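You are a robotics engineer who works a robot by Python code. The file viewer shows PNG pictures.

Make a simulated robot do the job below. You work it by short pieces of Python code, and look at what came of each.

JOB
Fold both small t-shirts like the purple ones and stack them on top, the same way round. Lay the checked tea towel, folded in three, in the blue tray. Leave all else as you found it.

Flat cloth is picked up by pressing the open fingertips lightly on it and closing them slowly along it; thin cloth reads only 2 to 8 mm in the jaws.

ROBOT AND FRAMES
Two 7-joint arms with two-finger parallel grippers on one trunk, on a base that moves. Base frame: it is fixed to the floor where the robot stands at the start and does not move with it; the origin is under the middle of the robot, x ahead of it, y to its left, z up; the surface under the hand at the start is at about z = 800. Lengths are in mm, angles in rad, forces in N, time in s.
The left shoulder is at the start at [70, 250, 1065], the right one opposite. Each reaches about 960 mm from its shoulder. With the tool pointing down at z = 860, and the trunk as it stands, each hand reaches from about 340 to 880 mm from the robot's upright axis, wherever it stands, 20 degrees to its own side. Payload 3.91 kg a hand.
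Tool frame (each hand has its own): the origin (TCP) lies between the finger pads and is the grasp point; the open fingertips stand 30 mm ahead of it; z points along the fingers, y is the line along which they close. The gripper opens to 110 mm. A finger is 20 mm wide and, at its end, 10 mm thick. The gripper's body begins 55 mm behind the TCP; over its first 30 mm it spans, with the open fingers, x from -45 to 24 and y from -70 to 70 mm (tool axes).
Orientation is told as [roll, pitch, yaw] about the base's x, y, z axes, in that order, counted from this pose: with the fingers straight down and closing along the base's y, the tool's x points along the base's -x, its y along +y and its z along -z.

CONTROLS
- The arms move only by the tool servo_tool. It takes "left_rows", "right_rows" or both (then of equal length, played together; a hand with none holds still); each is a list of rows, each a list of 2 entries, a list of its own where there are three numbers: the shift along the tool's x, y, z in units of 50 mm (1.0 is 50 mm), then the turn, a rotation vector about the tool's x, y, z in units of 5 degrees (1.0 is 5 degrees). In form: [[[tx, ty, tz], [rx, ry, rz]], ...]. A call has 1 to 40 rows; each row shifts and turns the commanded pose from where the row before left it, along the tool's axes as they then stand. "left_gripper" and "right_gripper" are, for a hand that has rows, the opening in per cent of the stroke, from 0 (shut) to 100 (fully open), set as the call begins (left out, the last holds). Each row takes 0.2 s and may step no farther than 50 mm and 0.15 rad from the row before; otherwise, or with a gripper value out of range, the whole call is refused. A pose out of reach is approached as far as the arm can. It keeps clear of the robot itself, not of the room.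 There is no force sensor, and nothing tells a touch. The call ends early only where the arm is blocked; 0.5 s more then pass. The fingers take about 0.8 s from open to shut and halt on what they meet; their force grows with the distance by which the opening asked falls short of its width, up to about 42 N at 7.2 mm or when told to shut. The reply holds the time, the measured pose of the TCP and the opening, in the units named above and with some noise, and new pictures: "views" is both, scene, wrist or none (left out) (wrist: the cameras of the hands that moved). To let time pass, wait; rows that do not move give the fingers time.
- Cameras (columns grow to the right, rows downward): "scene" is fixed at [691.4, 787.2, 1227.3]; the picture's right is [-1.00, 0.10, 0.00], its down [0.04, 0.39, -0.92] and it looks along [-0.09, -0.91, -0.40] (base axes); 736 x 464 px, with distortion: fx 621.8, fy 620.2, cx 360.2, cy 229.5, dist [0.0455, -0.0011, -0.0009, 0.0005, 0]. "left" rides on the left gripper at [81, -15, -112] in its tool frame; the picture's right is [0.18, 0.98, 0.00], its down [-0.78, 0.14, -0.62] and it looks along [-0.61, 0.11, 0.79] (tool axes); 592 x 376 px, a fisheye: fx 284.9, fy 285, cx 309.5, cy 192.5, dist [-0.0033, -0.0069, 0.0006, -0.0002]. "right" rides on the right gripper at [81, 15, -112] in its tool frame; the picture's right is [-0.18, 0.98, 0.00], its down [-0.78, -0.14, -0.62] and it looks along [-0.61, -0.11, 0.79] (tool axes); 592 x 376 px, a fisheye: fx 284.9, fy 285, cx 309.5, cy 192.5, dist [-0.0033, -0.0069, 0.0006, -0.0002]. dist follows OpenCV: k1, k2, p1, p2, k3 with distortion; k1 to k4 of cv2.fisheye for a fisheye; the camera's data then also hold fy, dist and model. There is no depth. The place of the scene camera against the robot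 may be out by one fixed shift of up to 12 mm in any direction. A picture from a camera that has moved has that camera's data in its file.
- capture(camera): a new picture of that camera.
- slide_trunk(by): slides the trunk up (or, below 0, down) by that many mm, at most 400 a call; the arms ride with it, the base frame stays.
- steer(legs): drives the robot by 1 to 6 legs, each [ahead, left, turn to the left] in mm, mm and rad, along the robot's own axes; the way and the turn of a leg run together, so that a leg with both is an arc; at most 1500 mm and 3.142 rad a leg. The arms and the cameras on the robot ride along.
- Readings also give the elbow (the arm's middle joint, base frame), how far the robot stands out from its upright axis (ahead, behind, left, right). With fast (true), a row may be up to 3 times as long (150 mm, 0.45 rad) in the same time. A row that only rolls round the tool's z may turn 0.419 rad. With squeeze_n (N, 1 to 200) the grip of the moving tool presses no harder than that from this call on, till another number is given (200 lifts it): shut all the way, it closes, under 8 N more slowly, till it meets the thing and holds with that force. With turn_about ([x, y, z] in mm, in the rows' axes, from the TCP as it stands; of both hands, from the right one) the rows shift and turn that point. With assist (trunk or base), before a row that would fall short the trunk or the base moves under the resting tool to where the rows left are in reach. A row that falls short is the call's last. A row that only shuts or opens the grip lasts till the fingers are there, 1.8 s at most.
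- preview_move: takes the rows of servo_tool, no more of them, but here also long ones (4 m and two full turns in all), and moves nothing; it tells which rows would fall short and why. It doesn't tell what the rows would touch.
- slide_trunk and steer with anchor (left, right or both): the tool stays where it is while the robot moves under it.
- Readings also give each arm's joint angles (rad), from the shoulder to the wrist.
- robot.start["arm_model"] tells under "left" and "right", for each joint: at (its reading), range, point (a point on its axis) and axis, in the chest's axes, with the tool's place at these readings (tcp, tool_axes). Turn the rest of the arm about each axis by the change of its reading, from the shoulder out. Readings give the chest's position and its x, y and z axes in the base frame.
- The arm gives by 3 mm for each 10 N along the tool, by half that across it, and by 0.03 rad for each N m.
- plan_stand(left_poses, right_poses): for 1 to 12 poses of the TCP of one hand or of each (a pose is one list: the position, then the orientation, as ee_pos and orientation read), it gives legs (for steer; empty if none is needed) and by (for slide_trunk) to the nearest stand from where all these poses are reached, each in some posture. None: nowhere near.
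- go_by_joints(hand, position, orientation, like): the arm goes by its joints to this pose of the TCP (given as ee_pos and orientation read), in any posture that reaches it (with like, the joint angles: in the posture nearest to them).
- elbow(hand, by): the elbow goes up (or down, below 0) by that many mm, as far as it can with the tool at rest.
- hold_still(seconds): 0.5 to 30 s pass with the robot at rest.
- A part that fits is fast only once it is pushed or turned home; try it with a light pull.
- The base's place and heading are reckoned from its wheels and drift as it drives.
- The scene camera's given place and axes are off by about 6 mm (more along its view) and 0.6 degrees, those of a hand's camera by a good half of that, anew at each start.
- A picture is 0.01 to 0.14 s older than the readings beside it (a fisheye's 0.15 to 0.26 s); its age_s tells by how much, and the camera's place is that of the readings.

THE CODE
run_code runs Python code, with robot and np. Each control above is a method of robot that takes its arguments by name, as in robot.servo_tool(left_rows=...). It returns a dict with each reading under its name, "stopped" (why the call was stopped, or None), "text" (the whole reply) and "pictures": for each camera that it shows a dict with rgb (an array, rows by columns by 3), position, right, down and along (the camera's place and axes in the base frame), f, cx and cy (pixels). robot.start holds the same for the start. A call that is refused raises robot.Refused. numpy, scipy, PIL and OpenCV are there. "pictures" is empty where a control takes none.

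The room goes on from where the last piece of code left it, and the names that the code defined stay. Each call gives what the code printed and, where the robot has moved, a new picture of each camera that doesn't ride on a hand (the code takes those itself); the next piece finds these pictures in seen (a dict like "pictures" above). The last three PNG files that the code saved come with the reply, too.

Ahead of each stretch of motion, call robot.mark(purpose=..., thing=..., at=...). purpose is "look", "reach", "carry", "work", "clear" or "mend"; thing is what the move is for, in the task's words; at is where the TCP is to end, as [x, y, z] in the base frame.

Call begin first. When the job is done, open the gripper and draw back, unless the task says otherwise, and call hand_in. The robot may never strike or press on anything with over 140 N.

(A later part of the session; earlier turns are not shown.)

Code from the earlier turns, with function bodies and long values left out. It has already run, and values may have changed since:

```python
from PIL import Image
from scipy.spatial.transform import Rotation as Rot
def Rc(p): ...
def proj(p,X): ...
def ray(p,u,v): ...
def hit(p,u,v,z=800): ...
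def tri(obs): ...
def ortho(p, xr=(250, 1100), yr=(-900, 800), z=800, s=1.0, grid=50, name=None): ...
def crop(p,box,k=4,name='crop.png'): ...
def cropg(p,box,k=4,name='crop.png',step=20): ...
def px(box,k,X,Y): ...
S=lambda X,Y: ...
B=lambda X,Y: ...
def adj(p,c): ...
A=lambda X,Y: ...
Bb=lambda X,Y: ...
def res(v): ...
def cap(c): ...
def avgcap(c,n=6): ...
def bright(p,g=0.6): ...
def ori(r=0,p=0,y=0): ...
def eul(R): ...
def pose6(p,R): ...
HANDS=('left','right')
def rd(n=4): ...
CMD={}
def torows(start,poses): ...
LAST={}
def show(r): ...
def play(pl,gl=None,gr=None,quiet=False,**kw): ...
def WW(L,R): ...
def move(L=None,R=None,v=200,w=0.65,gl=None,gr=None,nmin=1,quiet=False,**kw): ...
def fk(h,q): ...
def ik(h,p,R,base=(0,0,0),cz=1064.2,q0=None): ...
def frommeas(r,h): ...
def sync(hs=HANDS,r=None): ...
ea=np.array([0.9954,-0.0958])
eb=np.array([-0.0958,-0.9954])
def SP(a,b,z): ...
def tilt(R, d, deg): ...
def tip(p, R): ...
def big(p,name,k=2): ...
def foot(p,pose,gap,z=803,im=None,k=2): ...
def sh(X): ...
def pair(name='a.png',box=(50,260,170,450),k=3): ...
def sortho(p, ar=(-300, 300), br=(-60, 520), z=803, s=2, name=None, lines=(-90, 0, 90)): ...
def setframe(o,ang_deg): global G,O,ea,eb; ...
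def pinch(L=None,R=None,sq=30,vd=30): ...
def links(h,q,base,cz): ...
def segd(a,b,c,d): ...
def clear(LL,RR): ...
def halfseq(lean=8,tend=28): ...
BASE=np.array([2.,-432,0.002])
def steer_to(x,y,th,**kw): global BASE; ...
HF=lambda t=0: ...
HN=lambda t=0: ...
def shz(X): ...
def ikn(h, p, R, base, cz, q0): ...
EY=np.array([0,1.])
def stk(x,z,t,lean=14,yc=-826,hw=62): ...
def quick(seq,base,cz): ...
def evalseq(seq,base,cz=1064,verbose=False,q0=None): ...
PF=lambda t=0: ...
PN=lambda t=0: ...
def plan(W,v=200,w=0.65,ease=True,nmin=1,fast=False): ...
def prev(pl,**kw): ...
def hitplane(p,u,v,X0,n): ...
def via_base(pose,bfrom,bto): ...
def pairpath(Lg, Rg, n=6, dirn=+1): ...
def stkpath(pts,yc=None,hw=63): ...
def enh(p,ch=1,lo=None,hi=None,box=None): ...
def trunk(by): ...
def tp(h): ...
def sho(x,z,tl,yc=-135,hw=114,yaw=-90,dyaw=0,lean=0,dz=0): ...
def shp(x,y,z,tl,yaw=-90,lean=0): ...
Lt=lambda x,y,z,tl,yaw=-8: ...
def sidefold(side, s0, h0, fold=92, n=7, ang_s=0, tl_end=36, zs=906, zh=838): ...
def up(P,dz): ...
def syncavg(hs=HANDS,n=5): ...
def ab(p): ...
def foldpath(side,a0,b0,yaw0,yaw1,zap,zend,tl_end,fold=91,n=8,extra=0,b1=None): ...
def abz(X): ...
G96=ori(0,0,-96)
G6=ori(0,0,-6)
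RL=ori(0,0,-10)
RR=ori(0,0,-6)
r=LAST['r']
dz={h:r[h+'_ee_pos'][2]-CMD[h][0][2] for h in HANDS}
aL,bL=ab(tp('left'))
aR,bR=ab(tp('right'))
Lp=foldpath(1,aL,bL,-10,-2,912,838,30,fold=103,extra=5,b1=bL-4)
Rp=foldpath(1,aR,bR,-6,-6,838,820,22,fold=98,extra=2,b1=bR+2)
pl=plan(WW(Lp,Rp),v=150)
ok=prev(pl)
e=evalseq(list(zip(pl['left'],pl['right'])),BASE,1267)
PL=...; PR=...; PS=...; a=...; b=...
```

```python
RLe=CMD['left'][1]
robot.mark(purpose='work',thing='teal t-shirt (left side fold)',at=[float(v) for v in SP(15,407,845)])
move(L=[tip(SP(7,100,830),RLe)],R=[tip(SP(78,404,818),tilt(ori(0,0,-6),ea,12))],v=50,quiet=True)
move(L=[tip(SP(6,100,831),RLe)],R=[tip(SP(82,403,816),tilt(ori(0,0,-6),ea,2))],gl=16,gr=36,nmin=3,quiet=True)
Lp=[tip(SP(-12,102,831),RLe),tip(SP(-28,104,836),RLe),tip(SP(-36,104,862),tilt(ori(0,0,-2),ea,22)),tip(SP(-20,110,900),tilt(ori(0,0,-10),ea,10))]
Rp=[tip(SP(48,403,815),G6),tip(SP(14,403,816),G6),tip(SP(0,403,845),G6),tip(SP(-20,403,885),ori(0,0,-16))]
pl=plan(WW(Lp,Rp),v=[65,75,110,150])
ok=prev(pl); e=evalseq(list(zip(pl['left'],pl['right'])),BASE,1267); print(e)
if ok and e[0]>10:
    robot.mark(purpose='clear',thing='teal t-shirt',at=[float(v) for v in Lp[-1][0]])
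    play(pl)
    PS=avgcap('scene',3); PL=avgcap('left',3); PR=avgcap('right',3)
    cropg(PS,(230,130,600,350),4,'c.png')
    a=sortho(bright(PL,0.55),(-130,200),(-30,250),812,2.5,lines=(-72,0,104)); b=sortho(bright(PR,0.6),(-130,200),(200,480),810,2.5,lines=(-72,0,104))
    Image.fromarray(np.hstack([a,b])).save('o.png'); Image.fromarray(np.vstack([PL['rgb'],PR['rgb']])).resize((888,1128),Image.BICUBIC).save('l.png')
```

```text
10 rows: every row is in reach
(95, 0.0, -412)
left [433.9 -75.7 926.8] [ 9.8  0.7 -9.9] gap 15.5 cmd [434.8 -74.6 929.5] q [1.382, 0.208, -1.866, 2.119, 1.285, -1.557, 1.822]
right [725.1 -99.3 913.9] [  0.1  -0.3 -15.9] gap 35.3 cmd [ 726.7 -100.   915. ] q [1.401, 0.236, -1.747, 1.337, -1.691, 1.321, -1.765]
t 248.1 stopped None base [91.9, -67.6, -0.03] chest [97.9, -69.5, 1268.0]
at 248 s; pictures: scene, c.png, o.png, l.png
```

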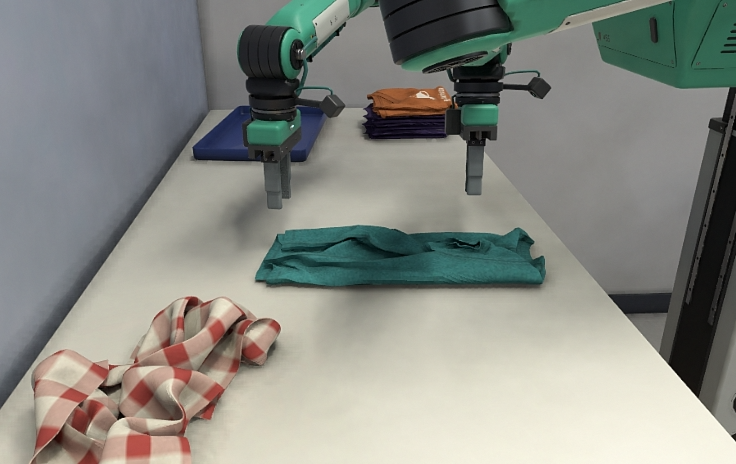

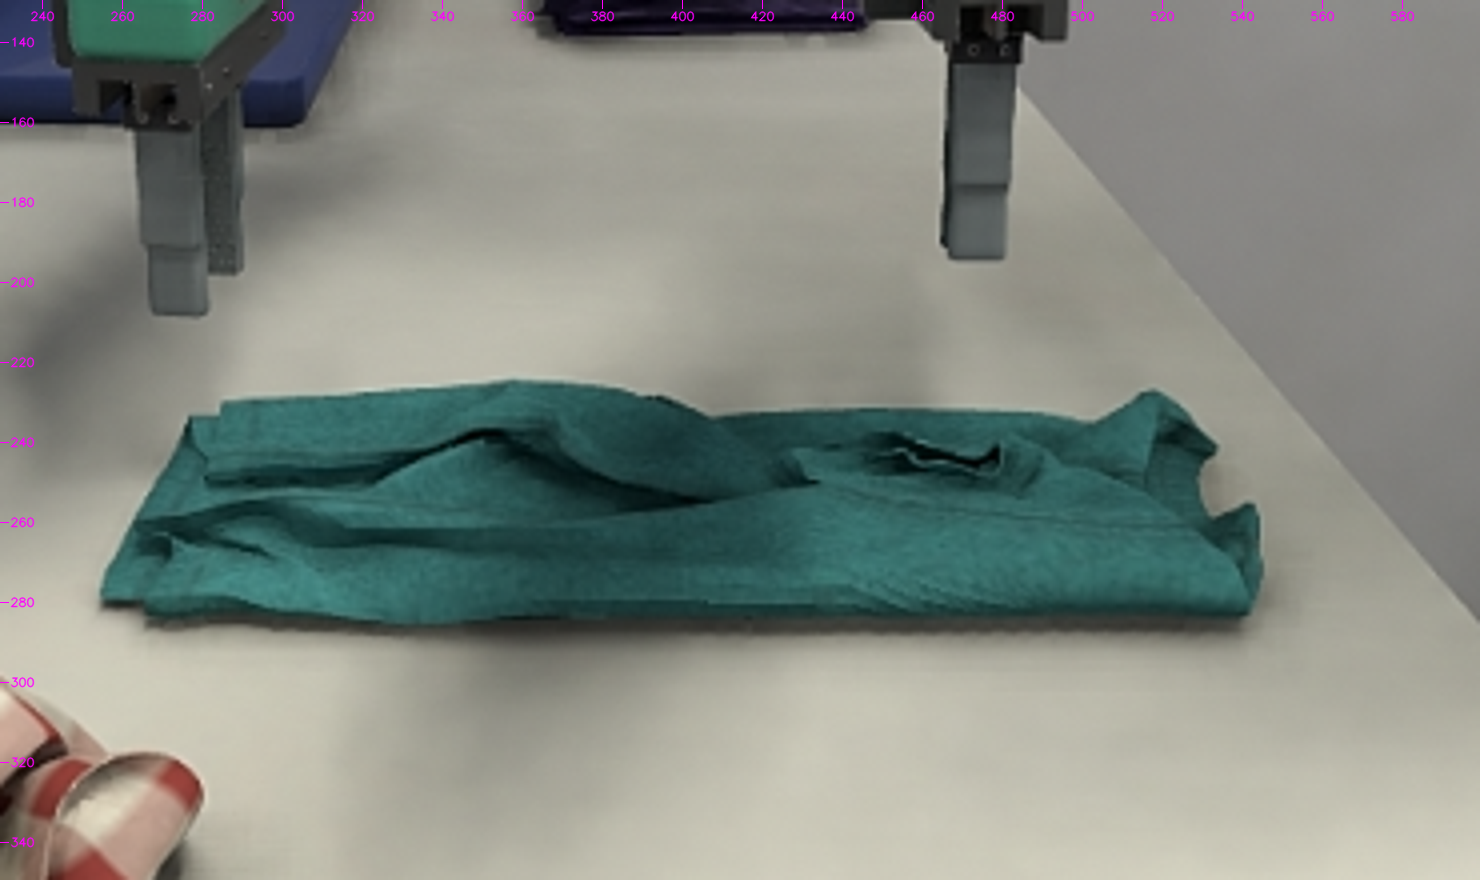

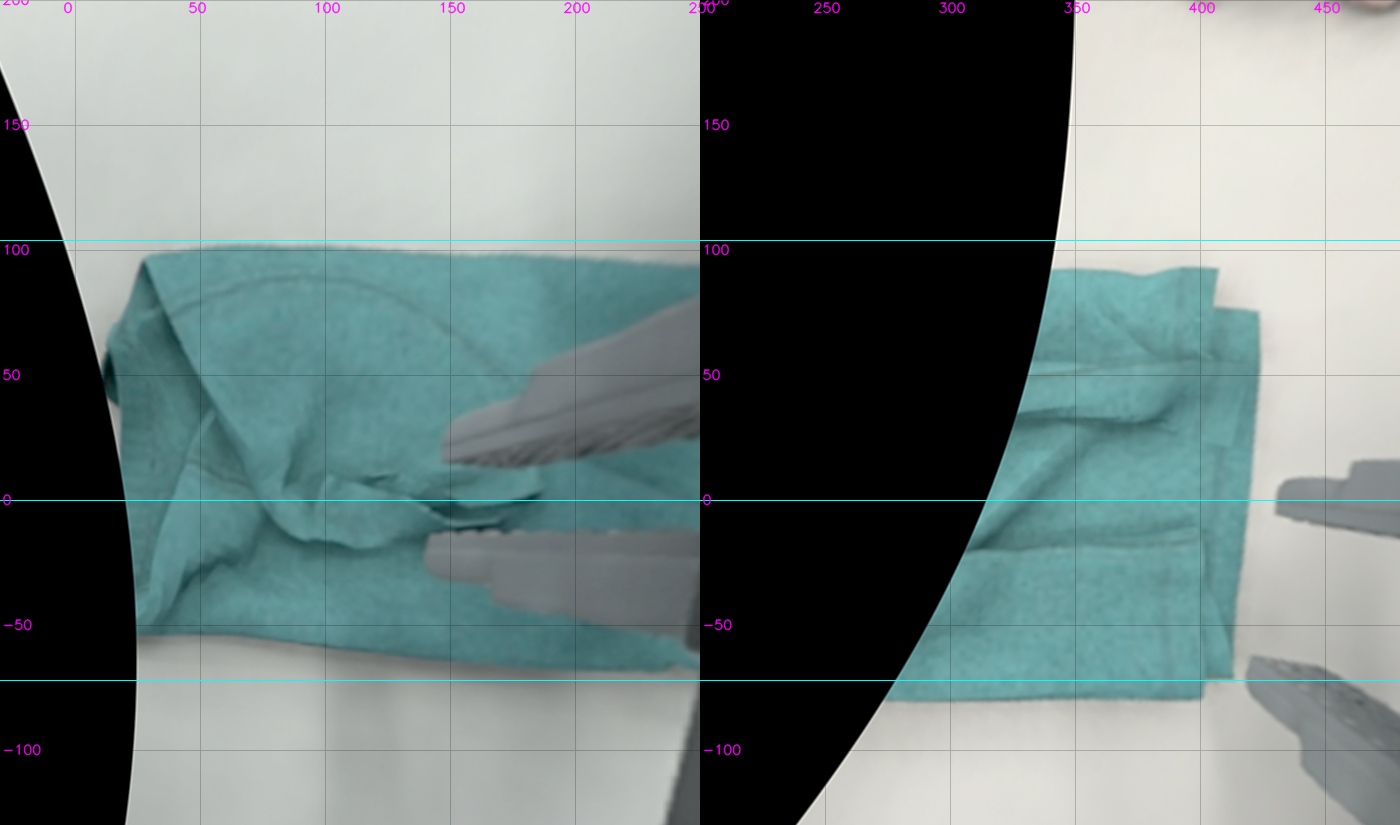

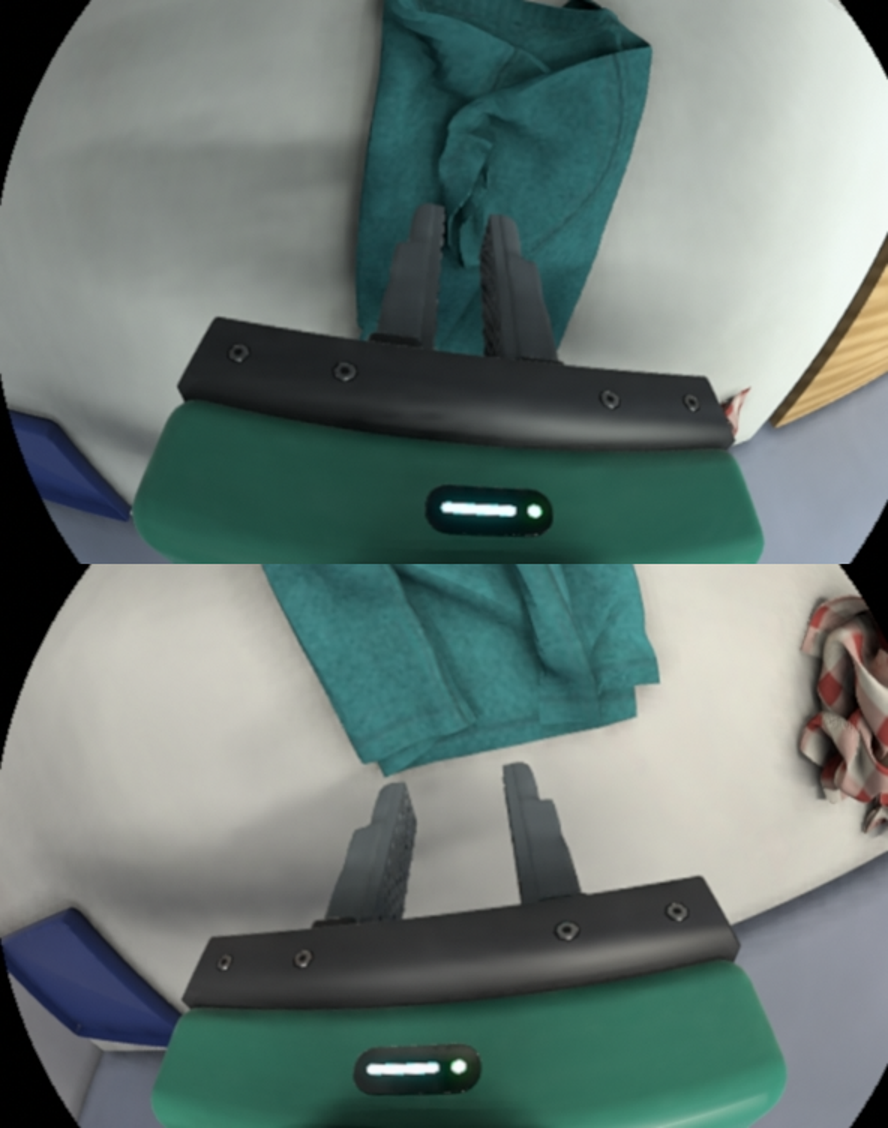

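```python
def hf(b,z,tl,ac=6,hw=61,lean=13):
    out=[]
    for s in (1,-1):
        R_=tilt(G96,eb,tl) if tl else G96
        R_=Rot.from_rotvec(np.r_[eb,0]*np.radians(-s*lean)).as_matrix()@R_
        out.append(tip(SP(ac+s*hw,b,z),R_))
    return out
print([ (p[0].round(),p[1][:,2].round(2)) for p in hf(379,803,0)])
def hfarc(b0,b1,zap=950,zend=838,tl=28,n=8,ac1=14):
    out=[]
    for s in np.linspace(0,1,n+1)[1:]:
        th=np.pi*s; b=(b0+b1)/2+(b0-b1)/2*np.cos(th); z=803+(zend-803)*s+(zap-803-(zend-803)/2)*np.sin(th)
        out.append(hf(b,z,tl*max(0,(s-0.15)/0.85),ac=6+(ac1-6)*s))
    return out
seq=[hf(379,870,0),hf(379,803,0)]+hfarc(379,97)+[hf(60,880,24,ac=14),hf(240,880,-5,ac=14),hf(225,809,-10,ac=14)]
q0={'left':np.array([1.2,0.3,-1.5,1.3,1.2,-1.5,-0.5]),'right':np.array([1.4,0.3,-1.7,1.3,-1.7,1.3,-0.5])}
for base in ((0,-20,-0.1),(20,-20,-0.1),(20,-62,-0.05),(40,-62,-0.05),(20,-62,-0.25)):
    print(base,evalseq(seq,np.array(base),1267,q0=q0))
evalseq(seq,np.array((20,-40,-0.1)),1267,q0=q0,verbose=True)
```

```text
[(array([713.,  -4., 832.]), array([-0.02, -0.22, -0.97])), (array([ 698., -139.,  832.]), array([ 0.02,  0.22, -0.97]))]
(0, -20, -0.1) (23, 0.0, -509)
(20, -20, -0.1) (23, 0.0, -512)
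(20, -62, -0.05) (23, 0.0, -517)
(40, -62, -0.05) (23, 0.0, -519)
(20, -62, -0.25) (22, 21.1, -511)
[713.  -4. 899.] [ 1.24  0.44 -1.51  1.26  1.47 -1.24 -0.79] [ 698. -139.  899.] [ 1.32  0.29 -1.65  1.18 -1.59  1.17 -0.69] clear 28 err 0.0 elbow [ 434. -431. 1171.]
[713.  -4. 832.] [ 1.2   0.4  -1.62  1.15  1.51 -1.11 -0.85] [ 698. -139.  832.] [ 1.22  0.25 -1.65  1.07 -1.64  1.1  -0.76] clear 28 err 0.0 elbow [ 428. -412. 1132.]
[702.  -2. 886.] [ 1.27  0.46 -1.61  1.29  1.52 -1.17 -0.77] [ 688. -137.  886.] [ 1.3   0.3  -1.65  1.21 -1.62  1.15 -0.67] clear 28 err 0.0 elbow [ 430. -434. 1162.]
[670.   2. 933.] [ 1.34  0.55 -1.63  1.52  1.47 -1.17 -0.6 ] [ 656. -133.  933.] [ 1.36  0.39 -1.65  1.45 -1.69  1.16 -0.49] clear 28 err 0.0 elbow [ 423. -466. 1187.]
[623.   8. 965.] [ 1.39  0.65 -1.65  1.77  1.37 -1.16 -0.41] [ 608. -126.  965.] [ 1.39  0.46 -1.65  1.69 -1.81  1.18 -0.29] clear 28 err 0.0 elbow [ 412. -492. 1202.]
[567.  15. 979.] [ 1.39  0.72 -1.65  2.    1.22 -1.18 -0.22] [ 553. -120.  979.] [ 1.39  0.51 -1.65  1.92 -1.95  1.22 -0.08] clear 27 err 0.0 elbow [ 402. -509. 1201.]
[511.  22. 973.] [ 1.32  0.77 -1.65  2.19  1.02 -1.22 -0.04] [ 497. -113.  973.] [ 1.32  0.53 -1.65  2.1  -2.14  1.3   0.11] clear 27 err 0.0 elbow [ 394. -514. 1180.]
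[464.  28. 948.] [ 1.19  0.79 -1.65  2.32  0.78 -1.29  0.08] [ 450. -106.  948.] [ 1.19  0.52 -1.65  2.22 -2.37  1.4   0.23] clear 26 err 0.0 elbow [ 381. -510. 1134.]
[431.  32. 910.] [ 1.    0.8  -1.65  2.37  0.51 -1.33  0.14] [ 417. -102.  910.] [ 1.03  0.5  -1.68  2.26 -2.62  1.47  0.27] clear 24 err 0.0 elbow [ 358. -503. 1082.]
[419.  34. 864.] [ 0.82  0.79 -1.65  2.32  0.26 -1.31  0.15] [405. -99. 864.] [ 0.93  0.49 -1.76  2.21 -2.84  1.46  0.31] clear 23 err 0.0 elbow [ 340. -496. 1050.]
[384.  38. 907.] [ 0.89  0.8  -1.65  2.46  0.39 -1.42  0.18] [370. -96. 907.] [ 0.89  0.48 -1.65  2.34 -2.74  1.6   0.28] clear 24 err 0.0 elbow [ 334. -493. 1039.]
[578.  18. 909.] [ 1.26  0.64 -1.61  1.73  1.48 -1.23 -0.52] [ 564. -117.  909.] [ 1.08  0.43 -1.38  1.65 -1.84  1.41 -0.41] clear 27 err 0.0 elbow [ 383. -478. 1098.]
[565.  19. 838.] [ 1.16  0.6  -1.65  1.61  1.49 -1.18 -0.61] [ 551. -115.  838.] [ 1.08  0.4  -1.54  1.53 -1.75  1.27 -0.49] clear 26 err 0.0 elbow [ 386. -468. 1092.]
at 248 s; pictures: none, as the robot has not moved
```

```python
NB=np.array([20,-52,-0.06])
Lg,Rg=hf(382,868,0)
Lv=via_base(Lg,NB,BASE); Rv=via_base(Rg,NB,BASE); print(Lv[0],Rv[0])
Lp=[tip([490,10,910],ori(0,0,-35)),tip([660,50,900],tilt(ori(0,0,-75),-EY,8)),Lv]
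Rp=[tip([745,-150,890],ori(0,0,-42)),tip([768,-172,880],tilt(ori(0,0,-78),EY,9)),Rv]
pl=plan(WW(Lp,Rp),v=[240,260,200],w=0.72)
ok=prev(pl); e=evalseq(list(zip(pl['left'],pl['right'])),BASE,1267); print(e)
if ok and e[0]>10:
    robot.mark(purpose='reach',thing='teal t-shirt hem',at=[float(v) for v in Lg[0]])
    play(pl,gl=38,gr=38,quiet=True)
    steer_to(*NB)
    PS=avgcap('scene',3); PL=avgcap('left',3); PR=avgcap('right',3)
    cropg(PS,(230,130,600,350),4,'c.png')
    a=sortho(bright(PL,0.55),(-130,200),(200,480),808,2.5,lines=(-72,0,104)); b=sortho(bright(PR,0.6),(-130,200),(200,480),808,2.5,lines=(-72,0,104))
    Image.fromarray(np.hstack([a,b])).save('o.png')
```

```text
[787.47026444  -1.22987378 897.23110194] [ 777.17940822 -136.33558213  897.23110194]
13 rows: every row is in reach
(28, 0.0, -470)
left [714.2  -3.1 897.9] [  0.2 -13.  -96.1] gap 37.6 cmd [714.2  -3.1 897.9] q [1.398, 0.401, -1.772, 1.229, 1.676, -1.098, -0.827]
right [ 701.9 -138.5  897.1] [ -0.2  13.1 -95.9] gap 37.6 cmd [ 701.9 -138.5  897.1] q [1.304, 0.325, -1.611, 1.208, -1.627, 1.18, -0.661]
t 253.4 stopped None base [19.3, -52.5, -0.063] chest [24.3, -53.5, 1267.2]
at 253 s; pictures: scene, c.png, o.png
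```

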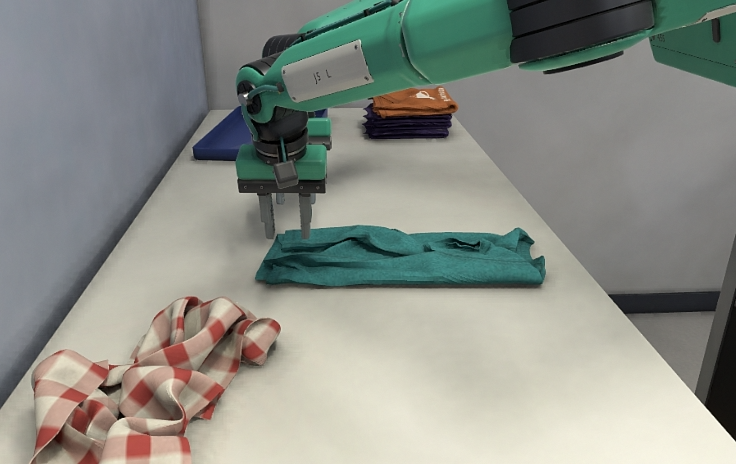

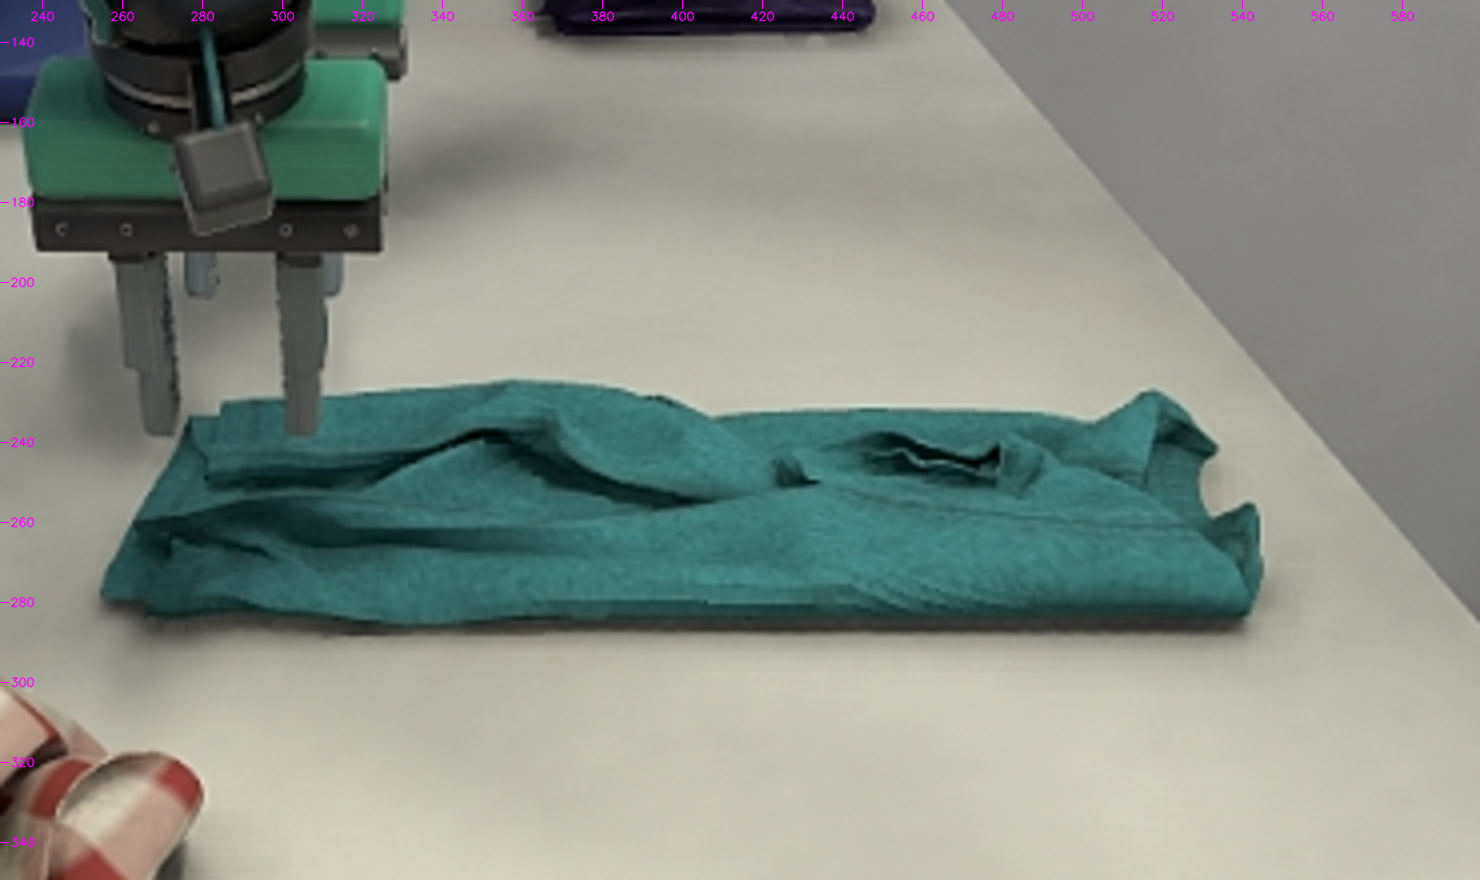

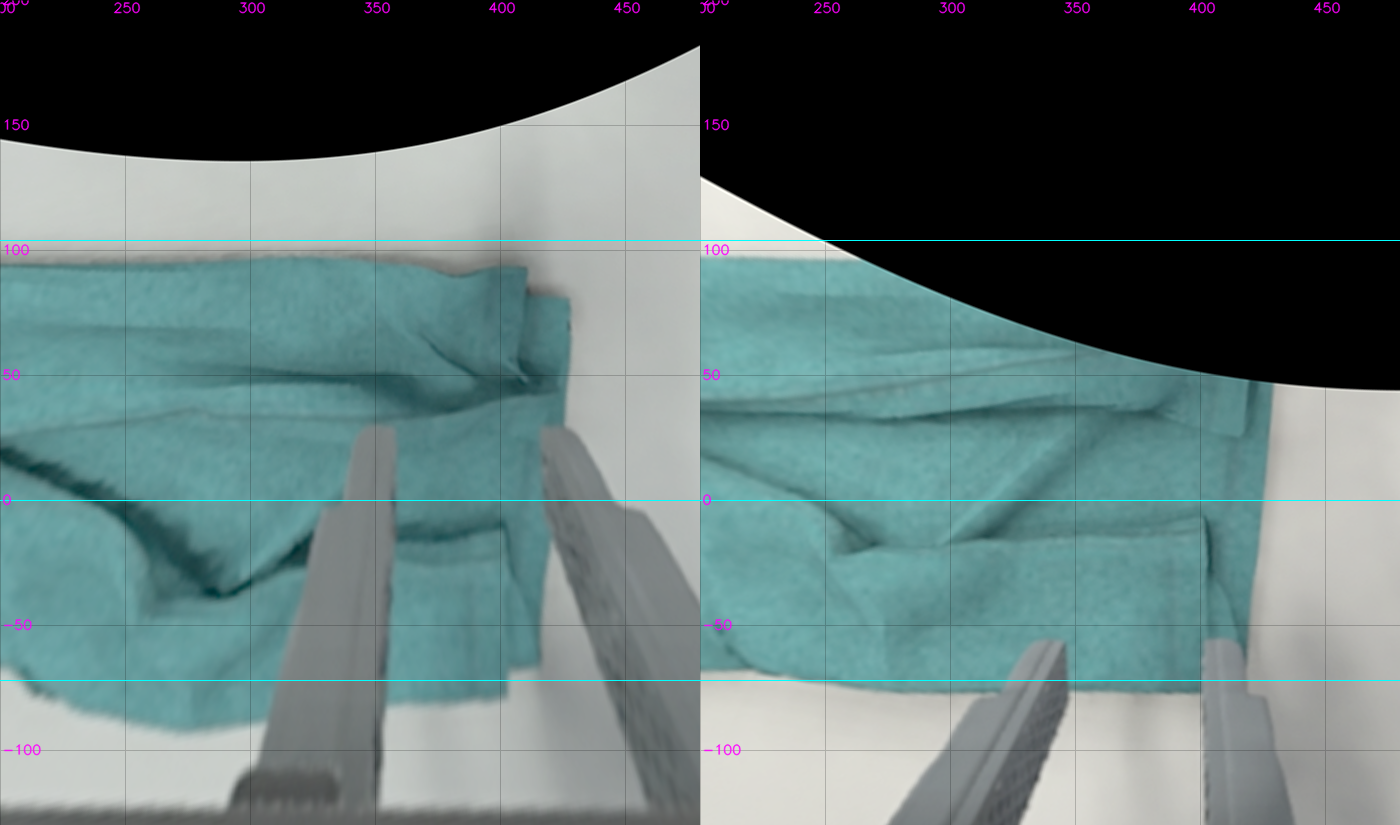

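```python
robot.mark(purpose='reach',thing='teal t-shirt hem',at=[float(v) for v in hf(382,803,0)[0][0]])
move(L=[hf(382,820,0)[0]],R=[hf(376,820,0)[1]],v=110)
r=LAST['r']; dz={h:r[h+'_ee_pos'][2]-CMD[h][0][2] for h in HANDS}; print(dz)
MK=dict(purpose='work',thing='teal t-shirt (half fold)',at=[float(v) for v in hf(97,838,28)[0][0]])
pinch(L=hf(382,802.6-0.7*dz['left'],0)[0],R=hf(376,802.6-0.7*dz['right'],0)[1],sq=40,vd=35)
PS=avgcap('scene',3); PL=avgcap('left',3); PR=avgcap('right',3)
cropg(PS,(230,130,600,350),4,'c.png'); pair('p.png'); sortho(bright(PS,0.6),(-160,200),(-30,480),815,2.3,name='r.png',lines=(-72,0,104))
```

```text
left [714.1  -4.2 850.4] [  0.2 -13.  -96.1] gap 37.6 cmd [715.6  -4.6 849.2] q [1.319, 0.367, -1.768, 1.15, 1.646, -1.052, -0.867]
right [ 695.4 -137.   849.4] [ -0.2  13.1 -95.9] gap 37.6 cmd [ 695.5 -138.7  849.2] q [1.239, 0.304, -1.632, 1.159, -1.658, 1.117, -0.686]
t 254.5 stopped None base [19.6, -52.6, -0.063] chest [24.2, -53.7, 1267.2]
{'left': np.float64(1.168898056442913), 'right': np.float64(0.168898056442913)}
touch z [(834.7, np.float64(831.0)), (835.3, np.float64(831.7))]
left [715.8  -5.4 835.5] [  0.  -13.3 -95.9] gap 4.0 cmd [715.6  -4.6 831. ] q [1.299, 0.346, -1.778, 1.103, 1.66, -1.033, -0.897]
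right [ 694.6 -137.8  835.2] [  0.5  13.1 -95.9] gap 6.2 cmd [ 695.5 -138.7  831.7] q [1.22, 0.293, -1.637, 1.133, -1.67, 1.094, -0.7]
t 261.2 stopped None base [19.6, -52.6, -0.063] chest [24.3, -52.2, 1268.6]
at 261 s; pictures: scene, c.png, p.png, r.png
```

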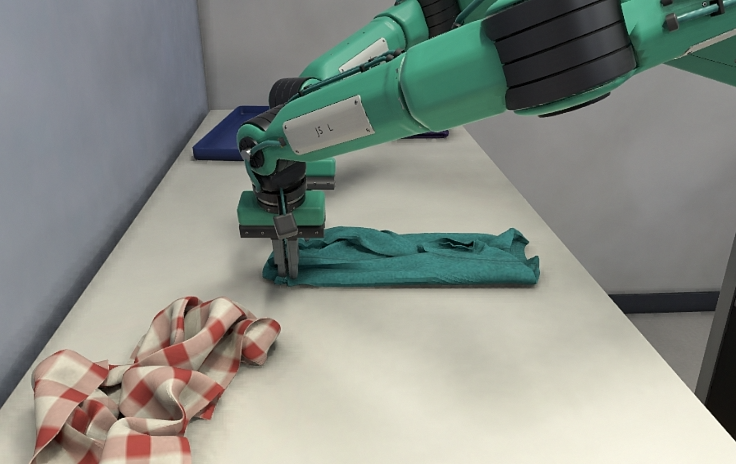

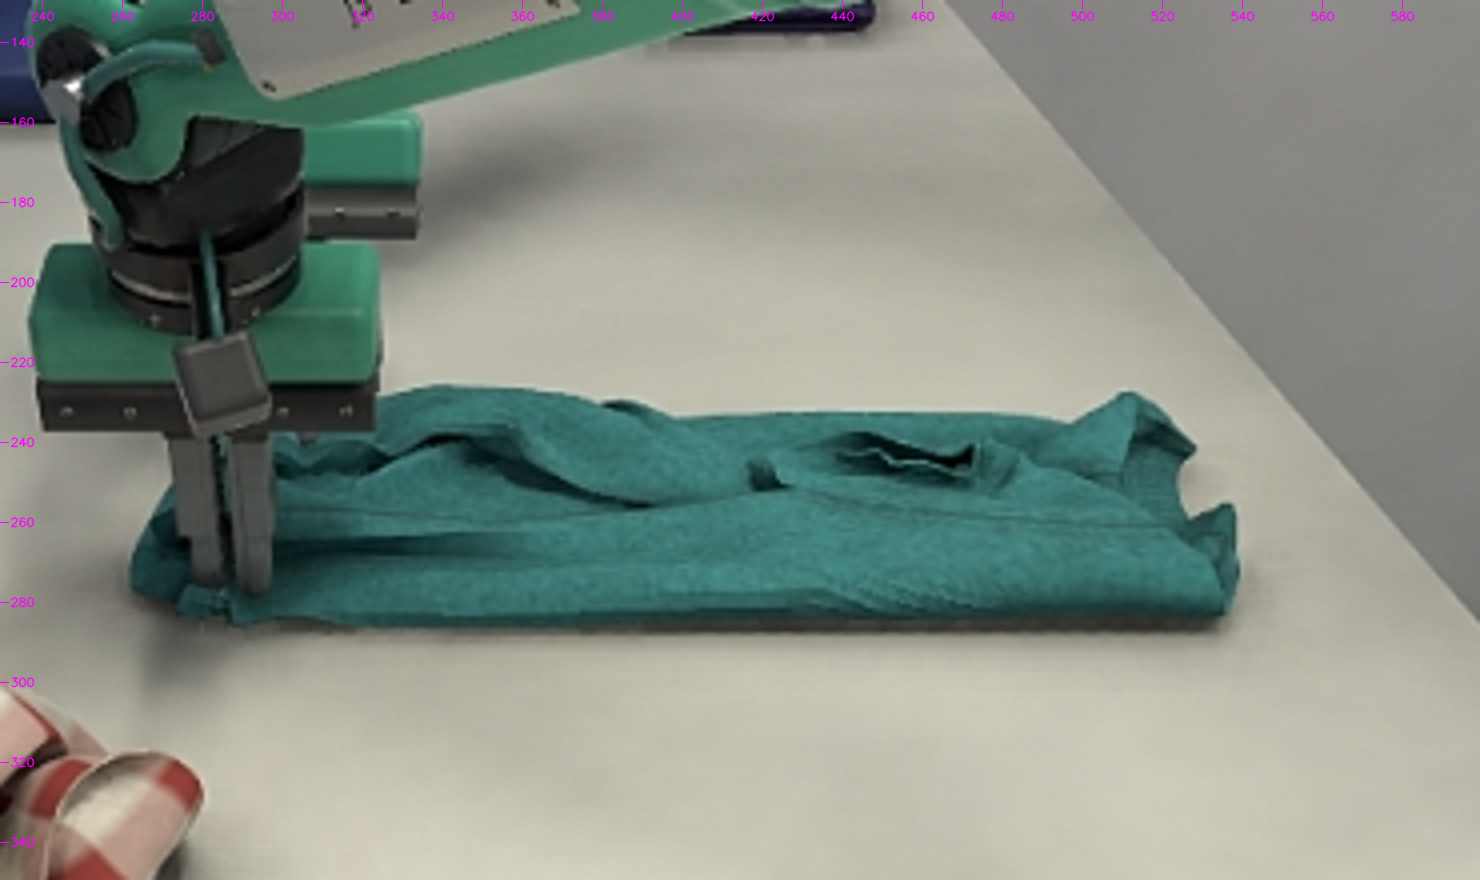

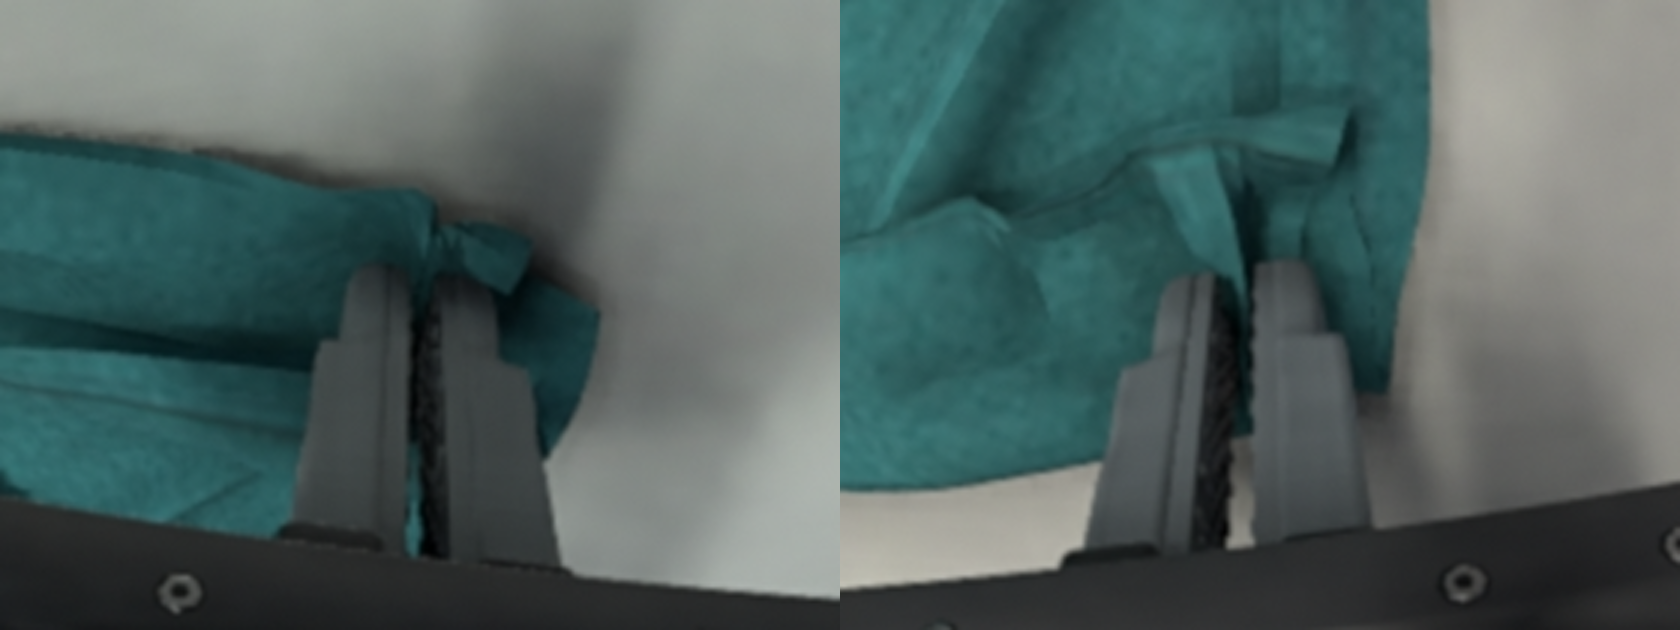

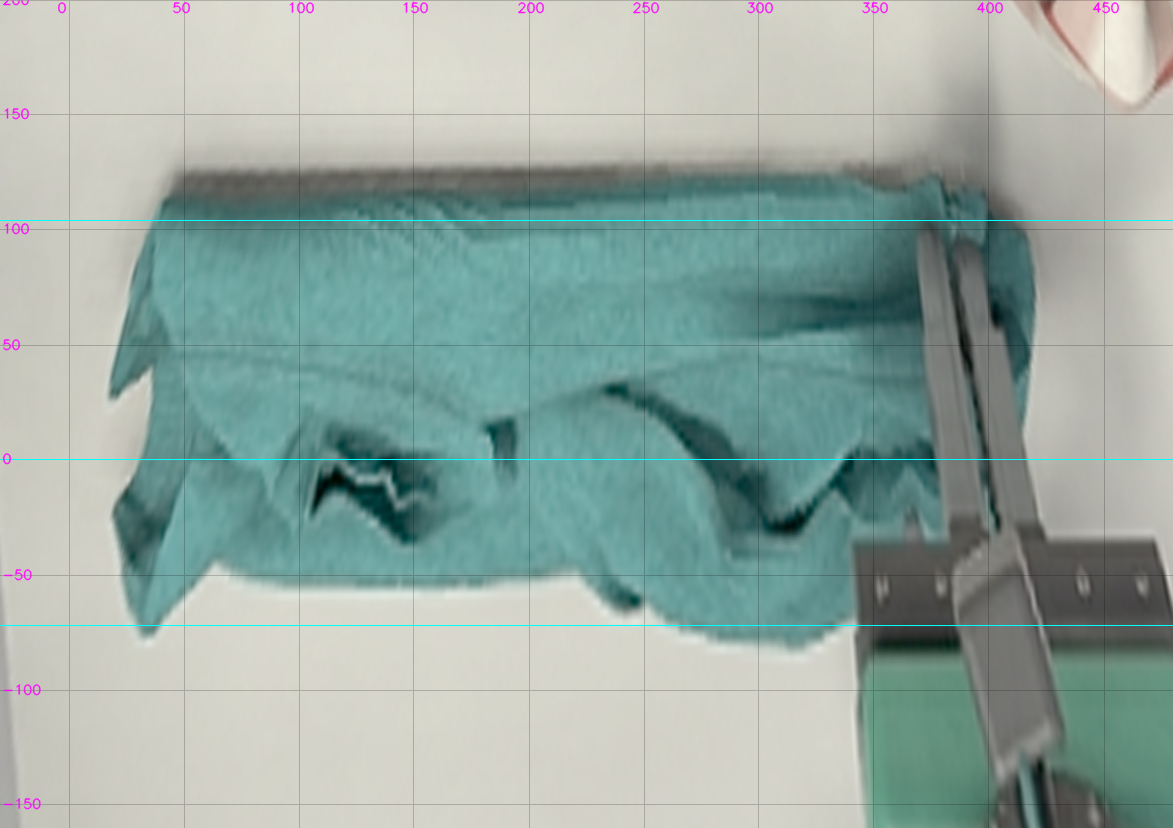

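```python
arc=hfarc(379,92,zap=946,zend=842,tl=28,ac1=17)
Lp=[p[0] for p in arc]; Rp=[p[1] for p in arc]
pl=plan(WW(Lp,Rp),v=170)
ok=prev(pl); e=evalseq(list(zip(pl['left'],pl['right'])),BASE,1267); print(e)
if ok and e[0]>10:
    robot.mark(purpose='work',thing='teal t-shirt (half fold)',at=[float(v) for v in Lp[-1][0]])
    play(pl)
    PS=avgcap('scene',3); PL=avgcap('left',3); PR=avgcap('right',3)
    cropg(PS,(330,150,600,320),5,'c.png')
    a=sortho(bright(PL,0.55),(-130,170),(-30,290),820,2.5,lines=(-72,0,104)); b=sortho(bright(PR,0.6),(-130,170),(-30,290),820,2.5,lines=(-72,0,104))
    Image.fromarray(np.hstack([a,b])).save('o.png'); Image.fromarray(np.vstack([PL['rgb'],PR['rgb']])).resize((888,1128),Image.BICUBIC).save('l.png')
```

```text
14 rows: every row is in reach
(23, 0.0, -514)
left [412.8  38.3 870.1] [ 27.9 -13.2 -96. ] gap 3.9 cmd [414.3  37.4 867.8] q [1.189, 0.738, -2.028, 2.339, 0.288, -1.216, 0.391]
right [397.8 -95.1 867.5] [ 28.   12.8 -96. ] gap 3.0 cmd [400.3 -95.8 867.8] q [1.122, 0.429, -1.944, 2.229, -2.786, 1.447, 0.539]
t 264.6 stopped None base [19.5, -52.6, -0.063] chest [23.4, -52.7, 1269.3]
at 265 s; pictures: scene, c.png, o.png, l.png
```

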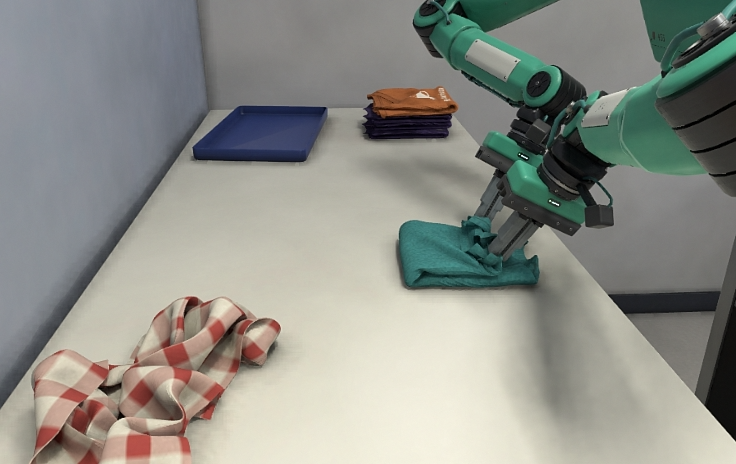

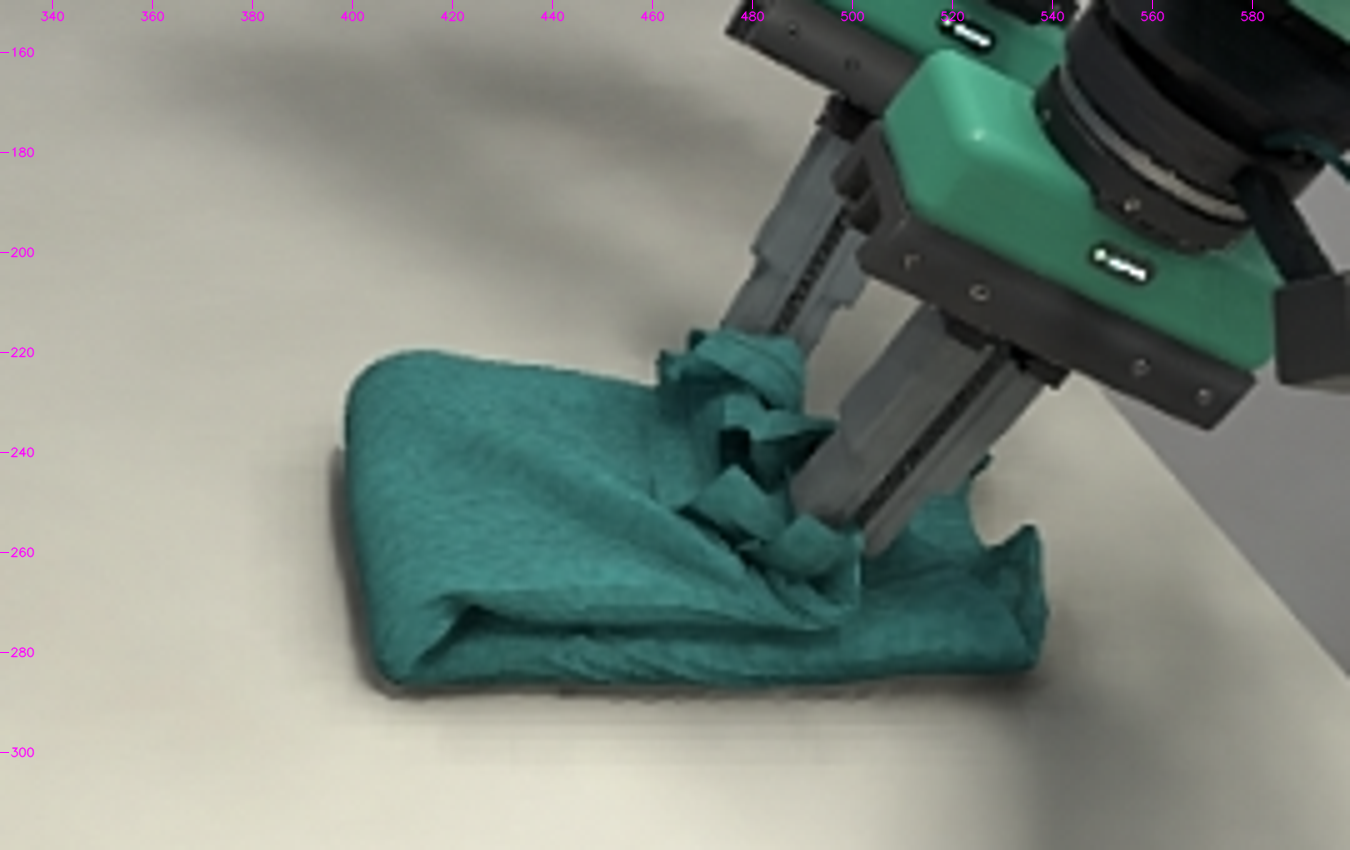

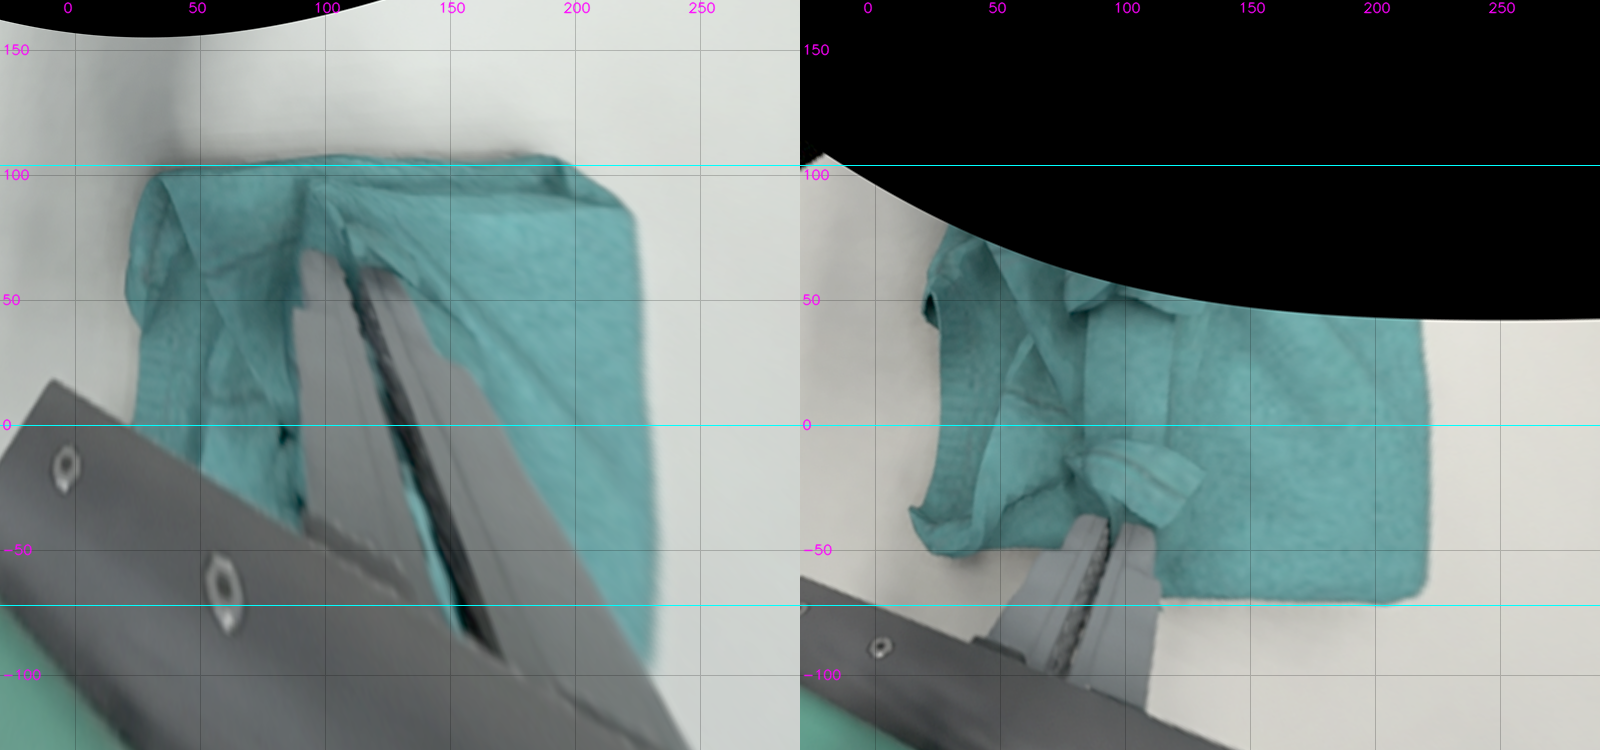

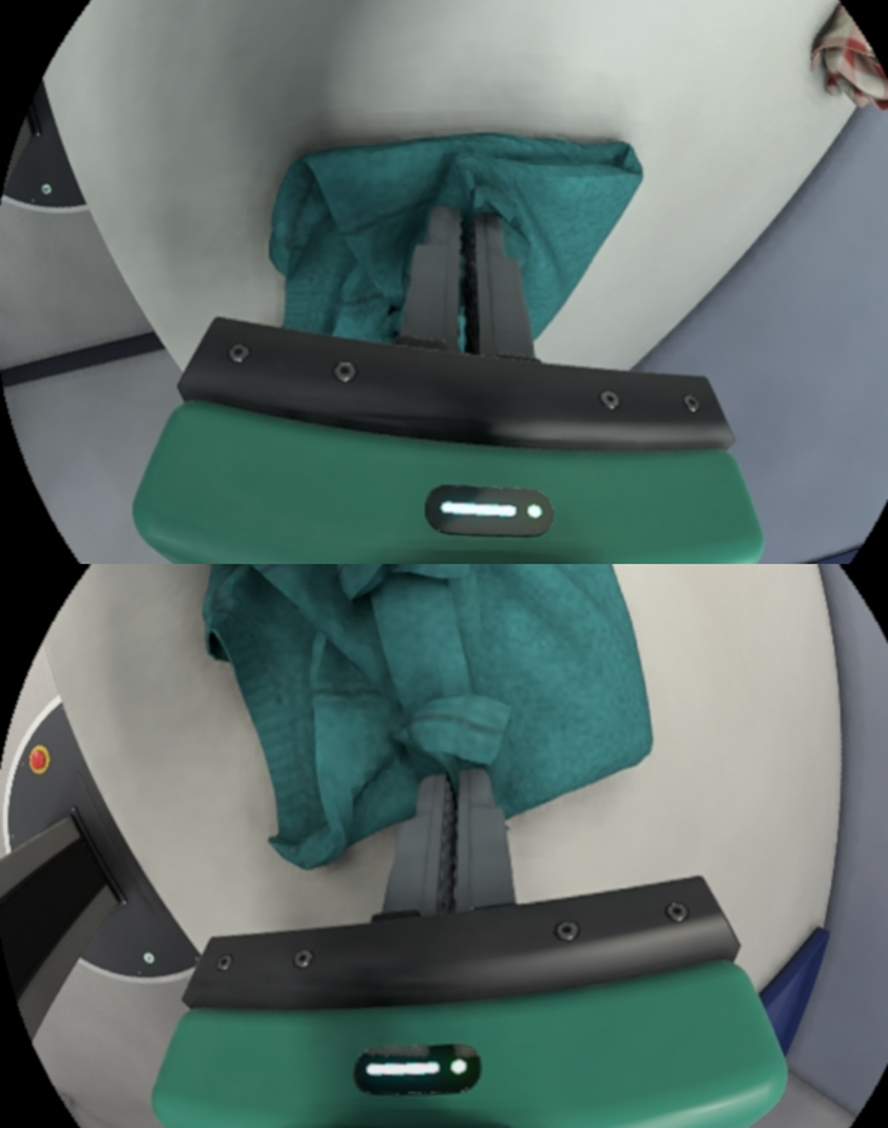

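```python
robot.mark(purpose='clear',thing='teal t-shirt',at=[float(v) for v in hf(90,880,20,ac=17)[0][0]])
p=hf(98,838,26,ac=17); move(L=[p[0]],R=[p[1]],v=50,quiet=True)
p=hf(95,840,24,ac=17); move(L=[p[0]],R=[p[1]],gl=30,gr=30,nmin=2,quiet=True)
pts=[hf(78,856,22,ac=17),hf(100,888,14,ac=16),hf(170,888,-2,ac=14),hf(206,868,-10,ac=13)]
pl=plan(WW([p[0] for p in pts],[p[1] for p in pts]),v=[80,150,200,130])
ok=prev(pl); e=evalseq(list(zip(pl['left'],pl['right'])),BASE,1267); print(e)
if ok and e[0]>10:
    robot.mark(purpose='reach',thing='teal t-shirt (fold end)',at=[float(v) for v in pts[-1][0][0]])
    play(pl,gl=50,gr=50)
    PS=avgcap('scene',3); PL=avgcap('left',3); PR=avgcap('right',3)
    cropg(PS,(330,150,600,320),5,'c.png')
    a=sortho(bright(PL,0.55),(-130,170),(-30,290),817,2.5,lines=(-72,0,104)); b=sortho(bright(PR,0.6),(-130,170),(-30,290),817,2.5,lines=(-72,0,104))
    Image.fromarray(np.hstack([a,b])).save('o.png')
```

```text
8 rows: every row is in reach
(25, 0.0, -512)
left [548.6  20.4 896.8] [-10.  -13.4 -96.1] gap 49.9 cmd [546.5  20.1 896.8] q [1.436, 0.597, -1.887, 1.737, 1.67, -1.082, -0.565]
right [ 530.6 -109.4  898.4] [-10.1  13.1 -96.3] gap 50.3 cmd [ 532.3 -114.4  896.8] q [1.292, 0.466, -1.695, 1.707, -1.62, 1.19, -0.326]
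t 268.3 stopped None base [19.5, -52.6, -0.063] chest [25.4, -53.1, 1267.7]
at 268 s; pictures: scene, c.png, o.png
```

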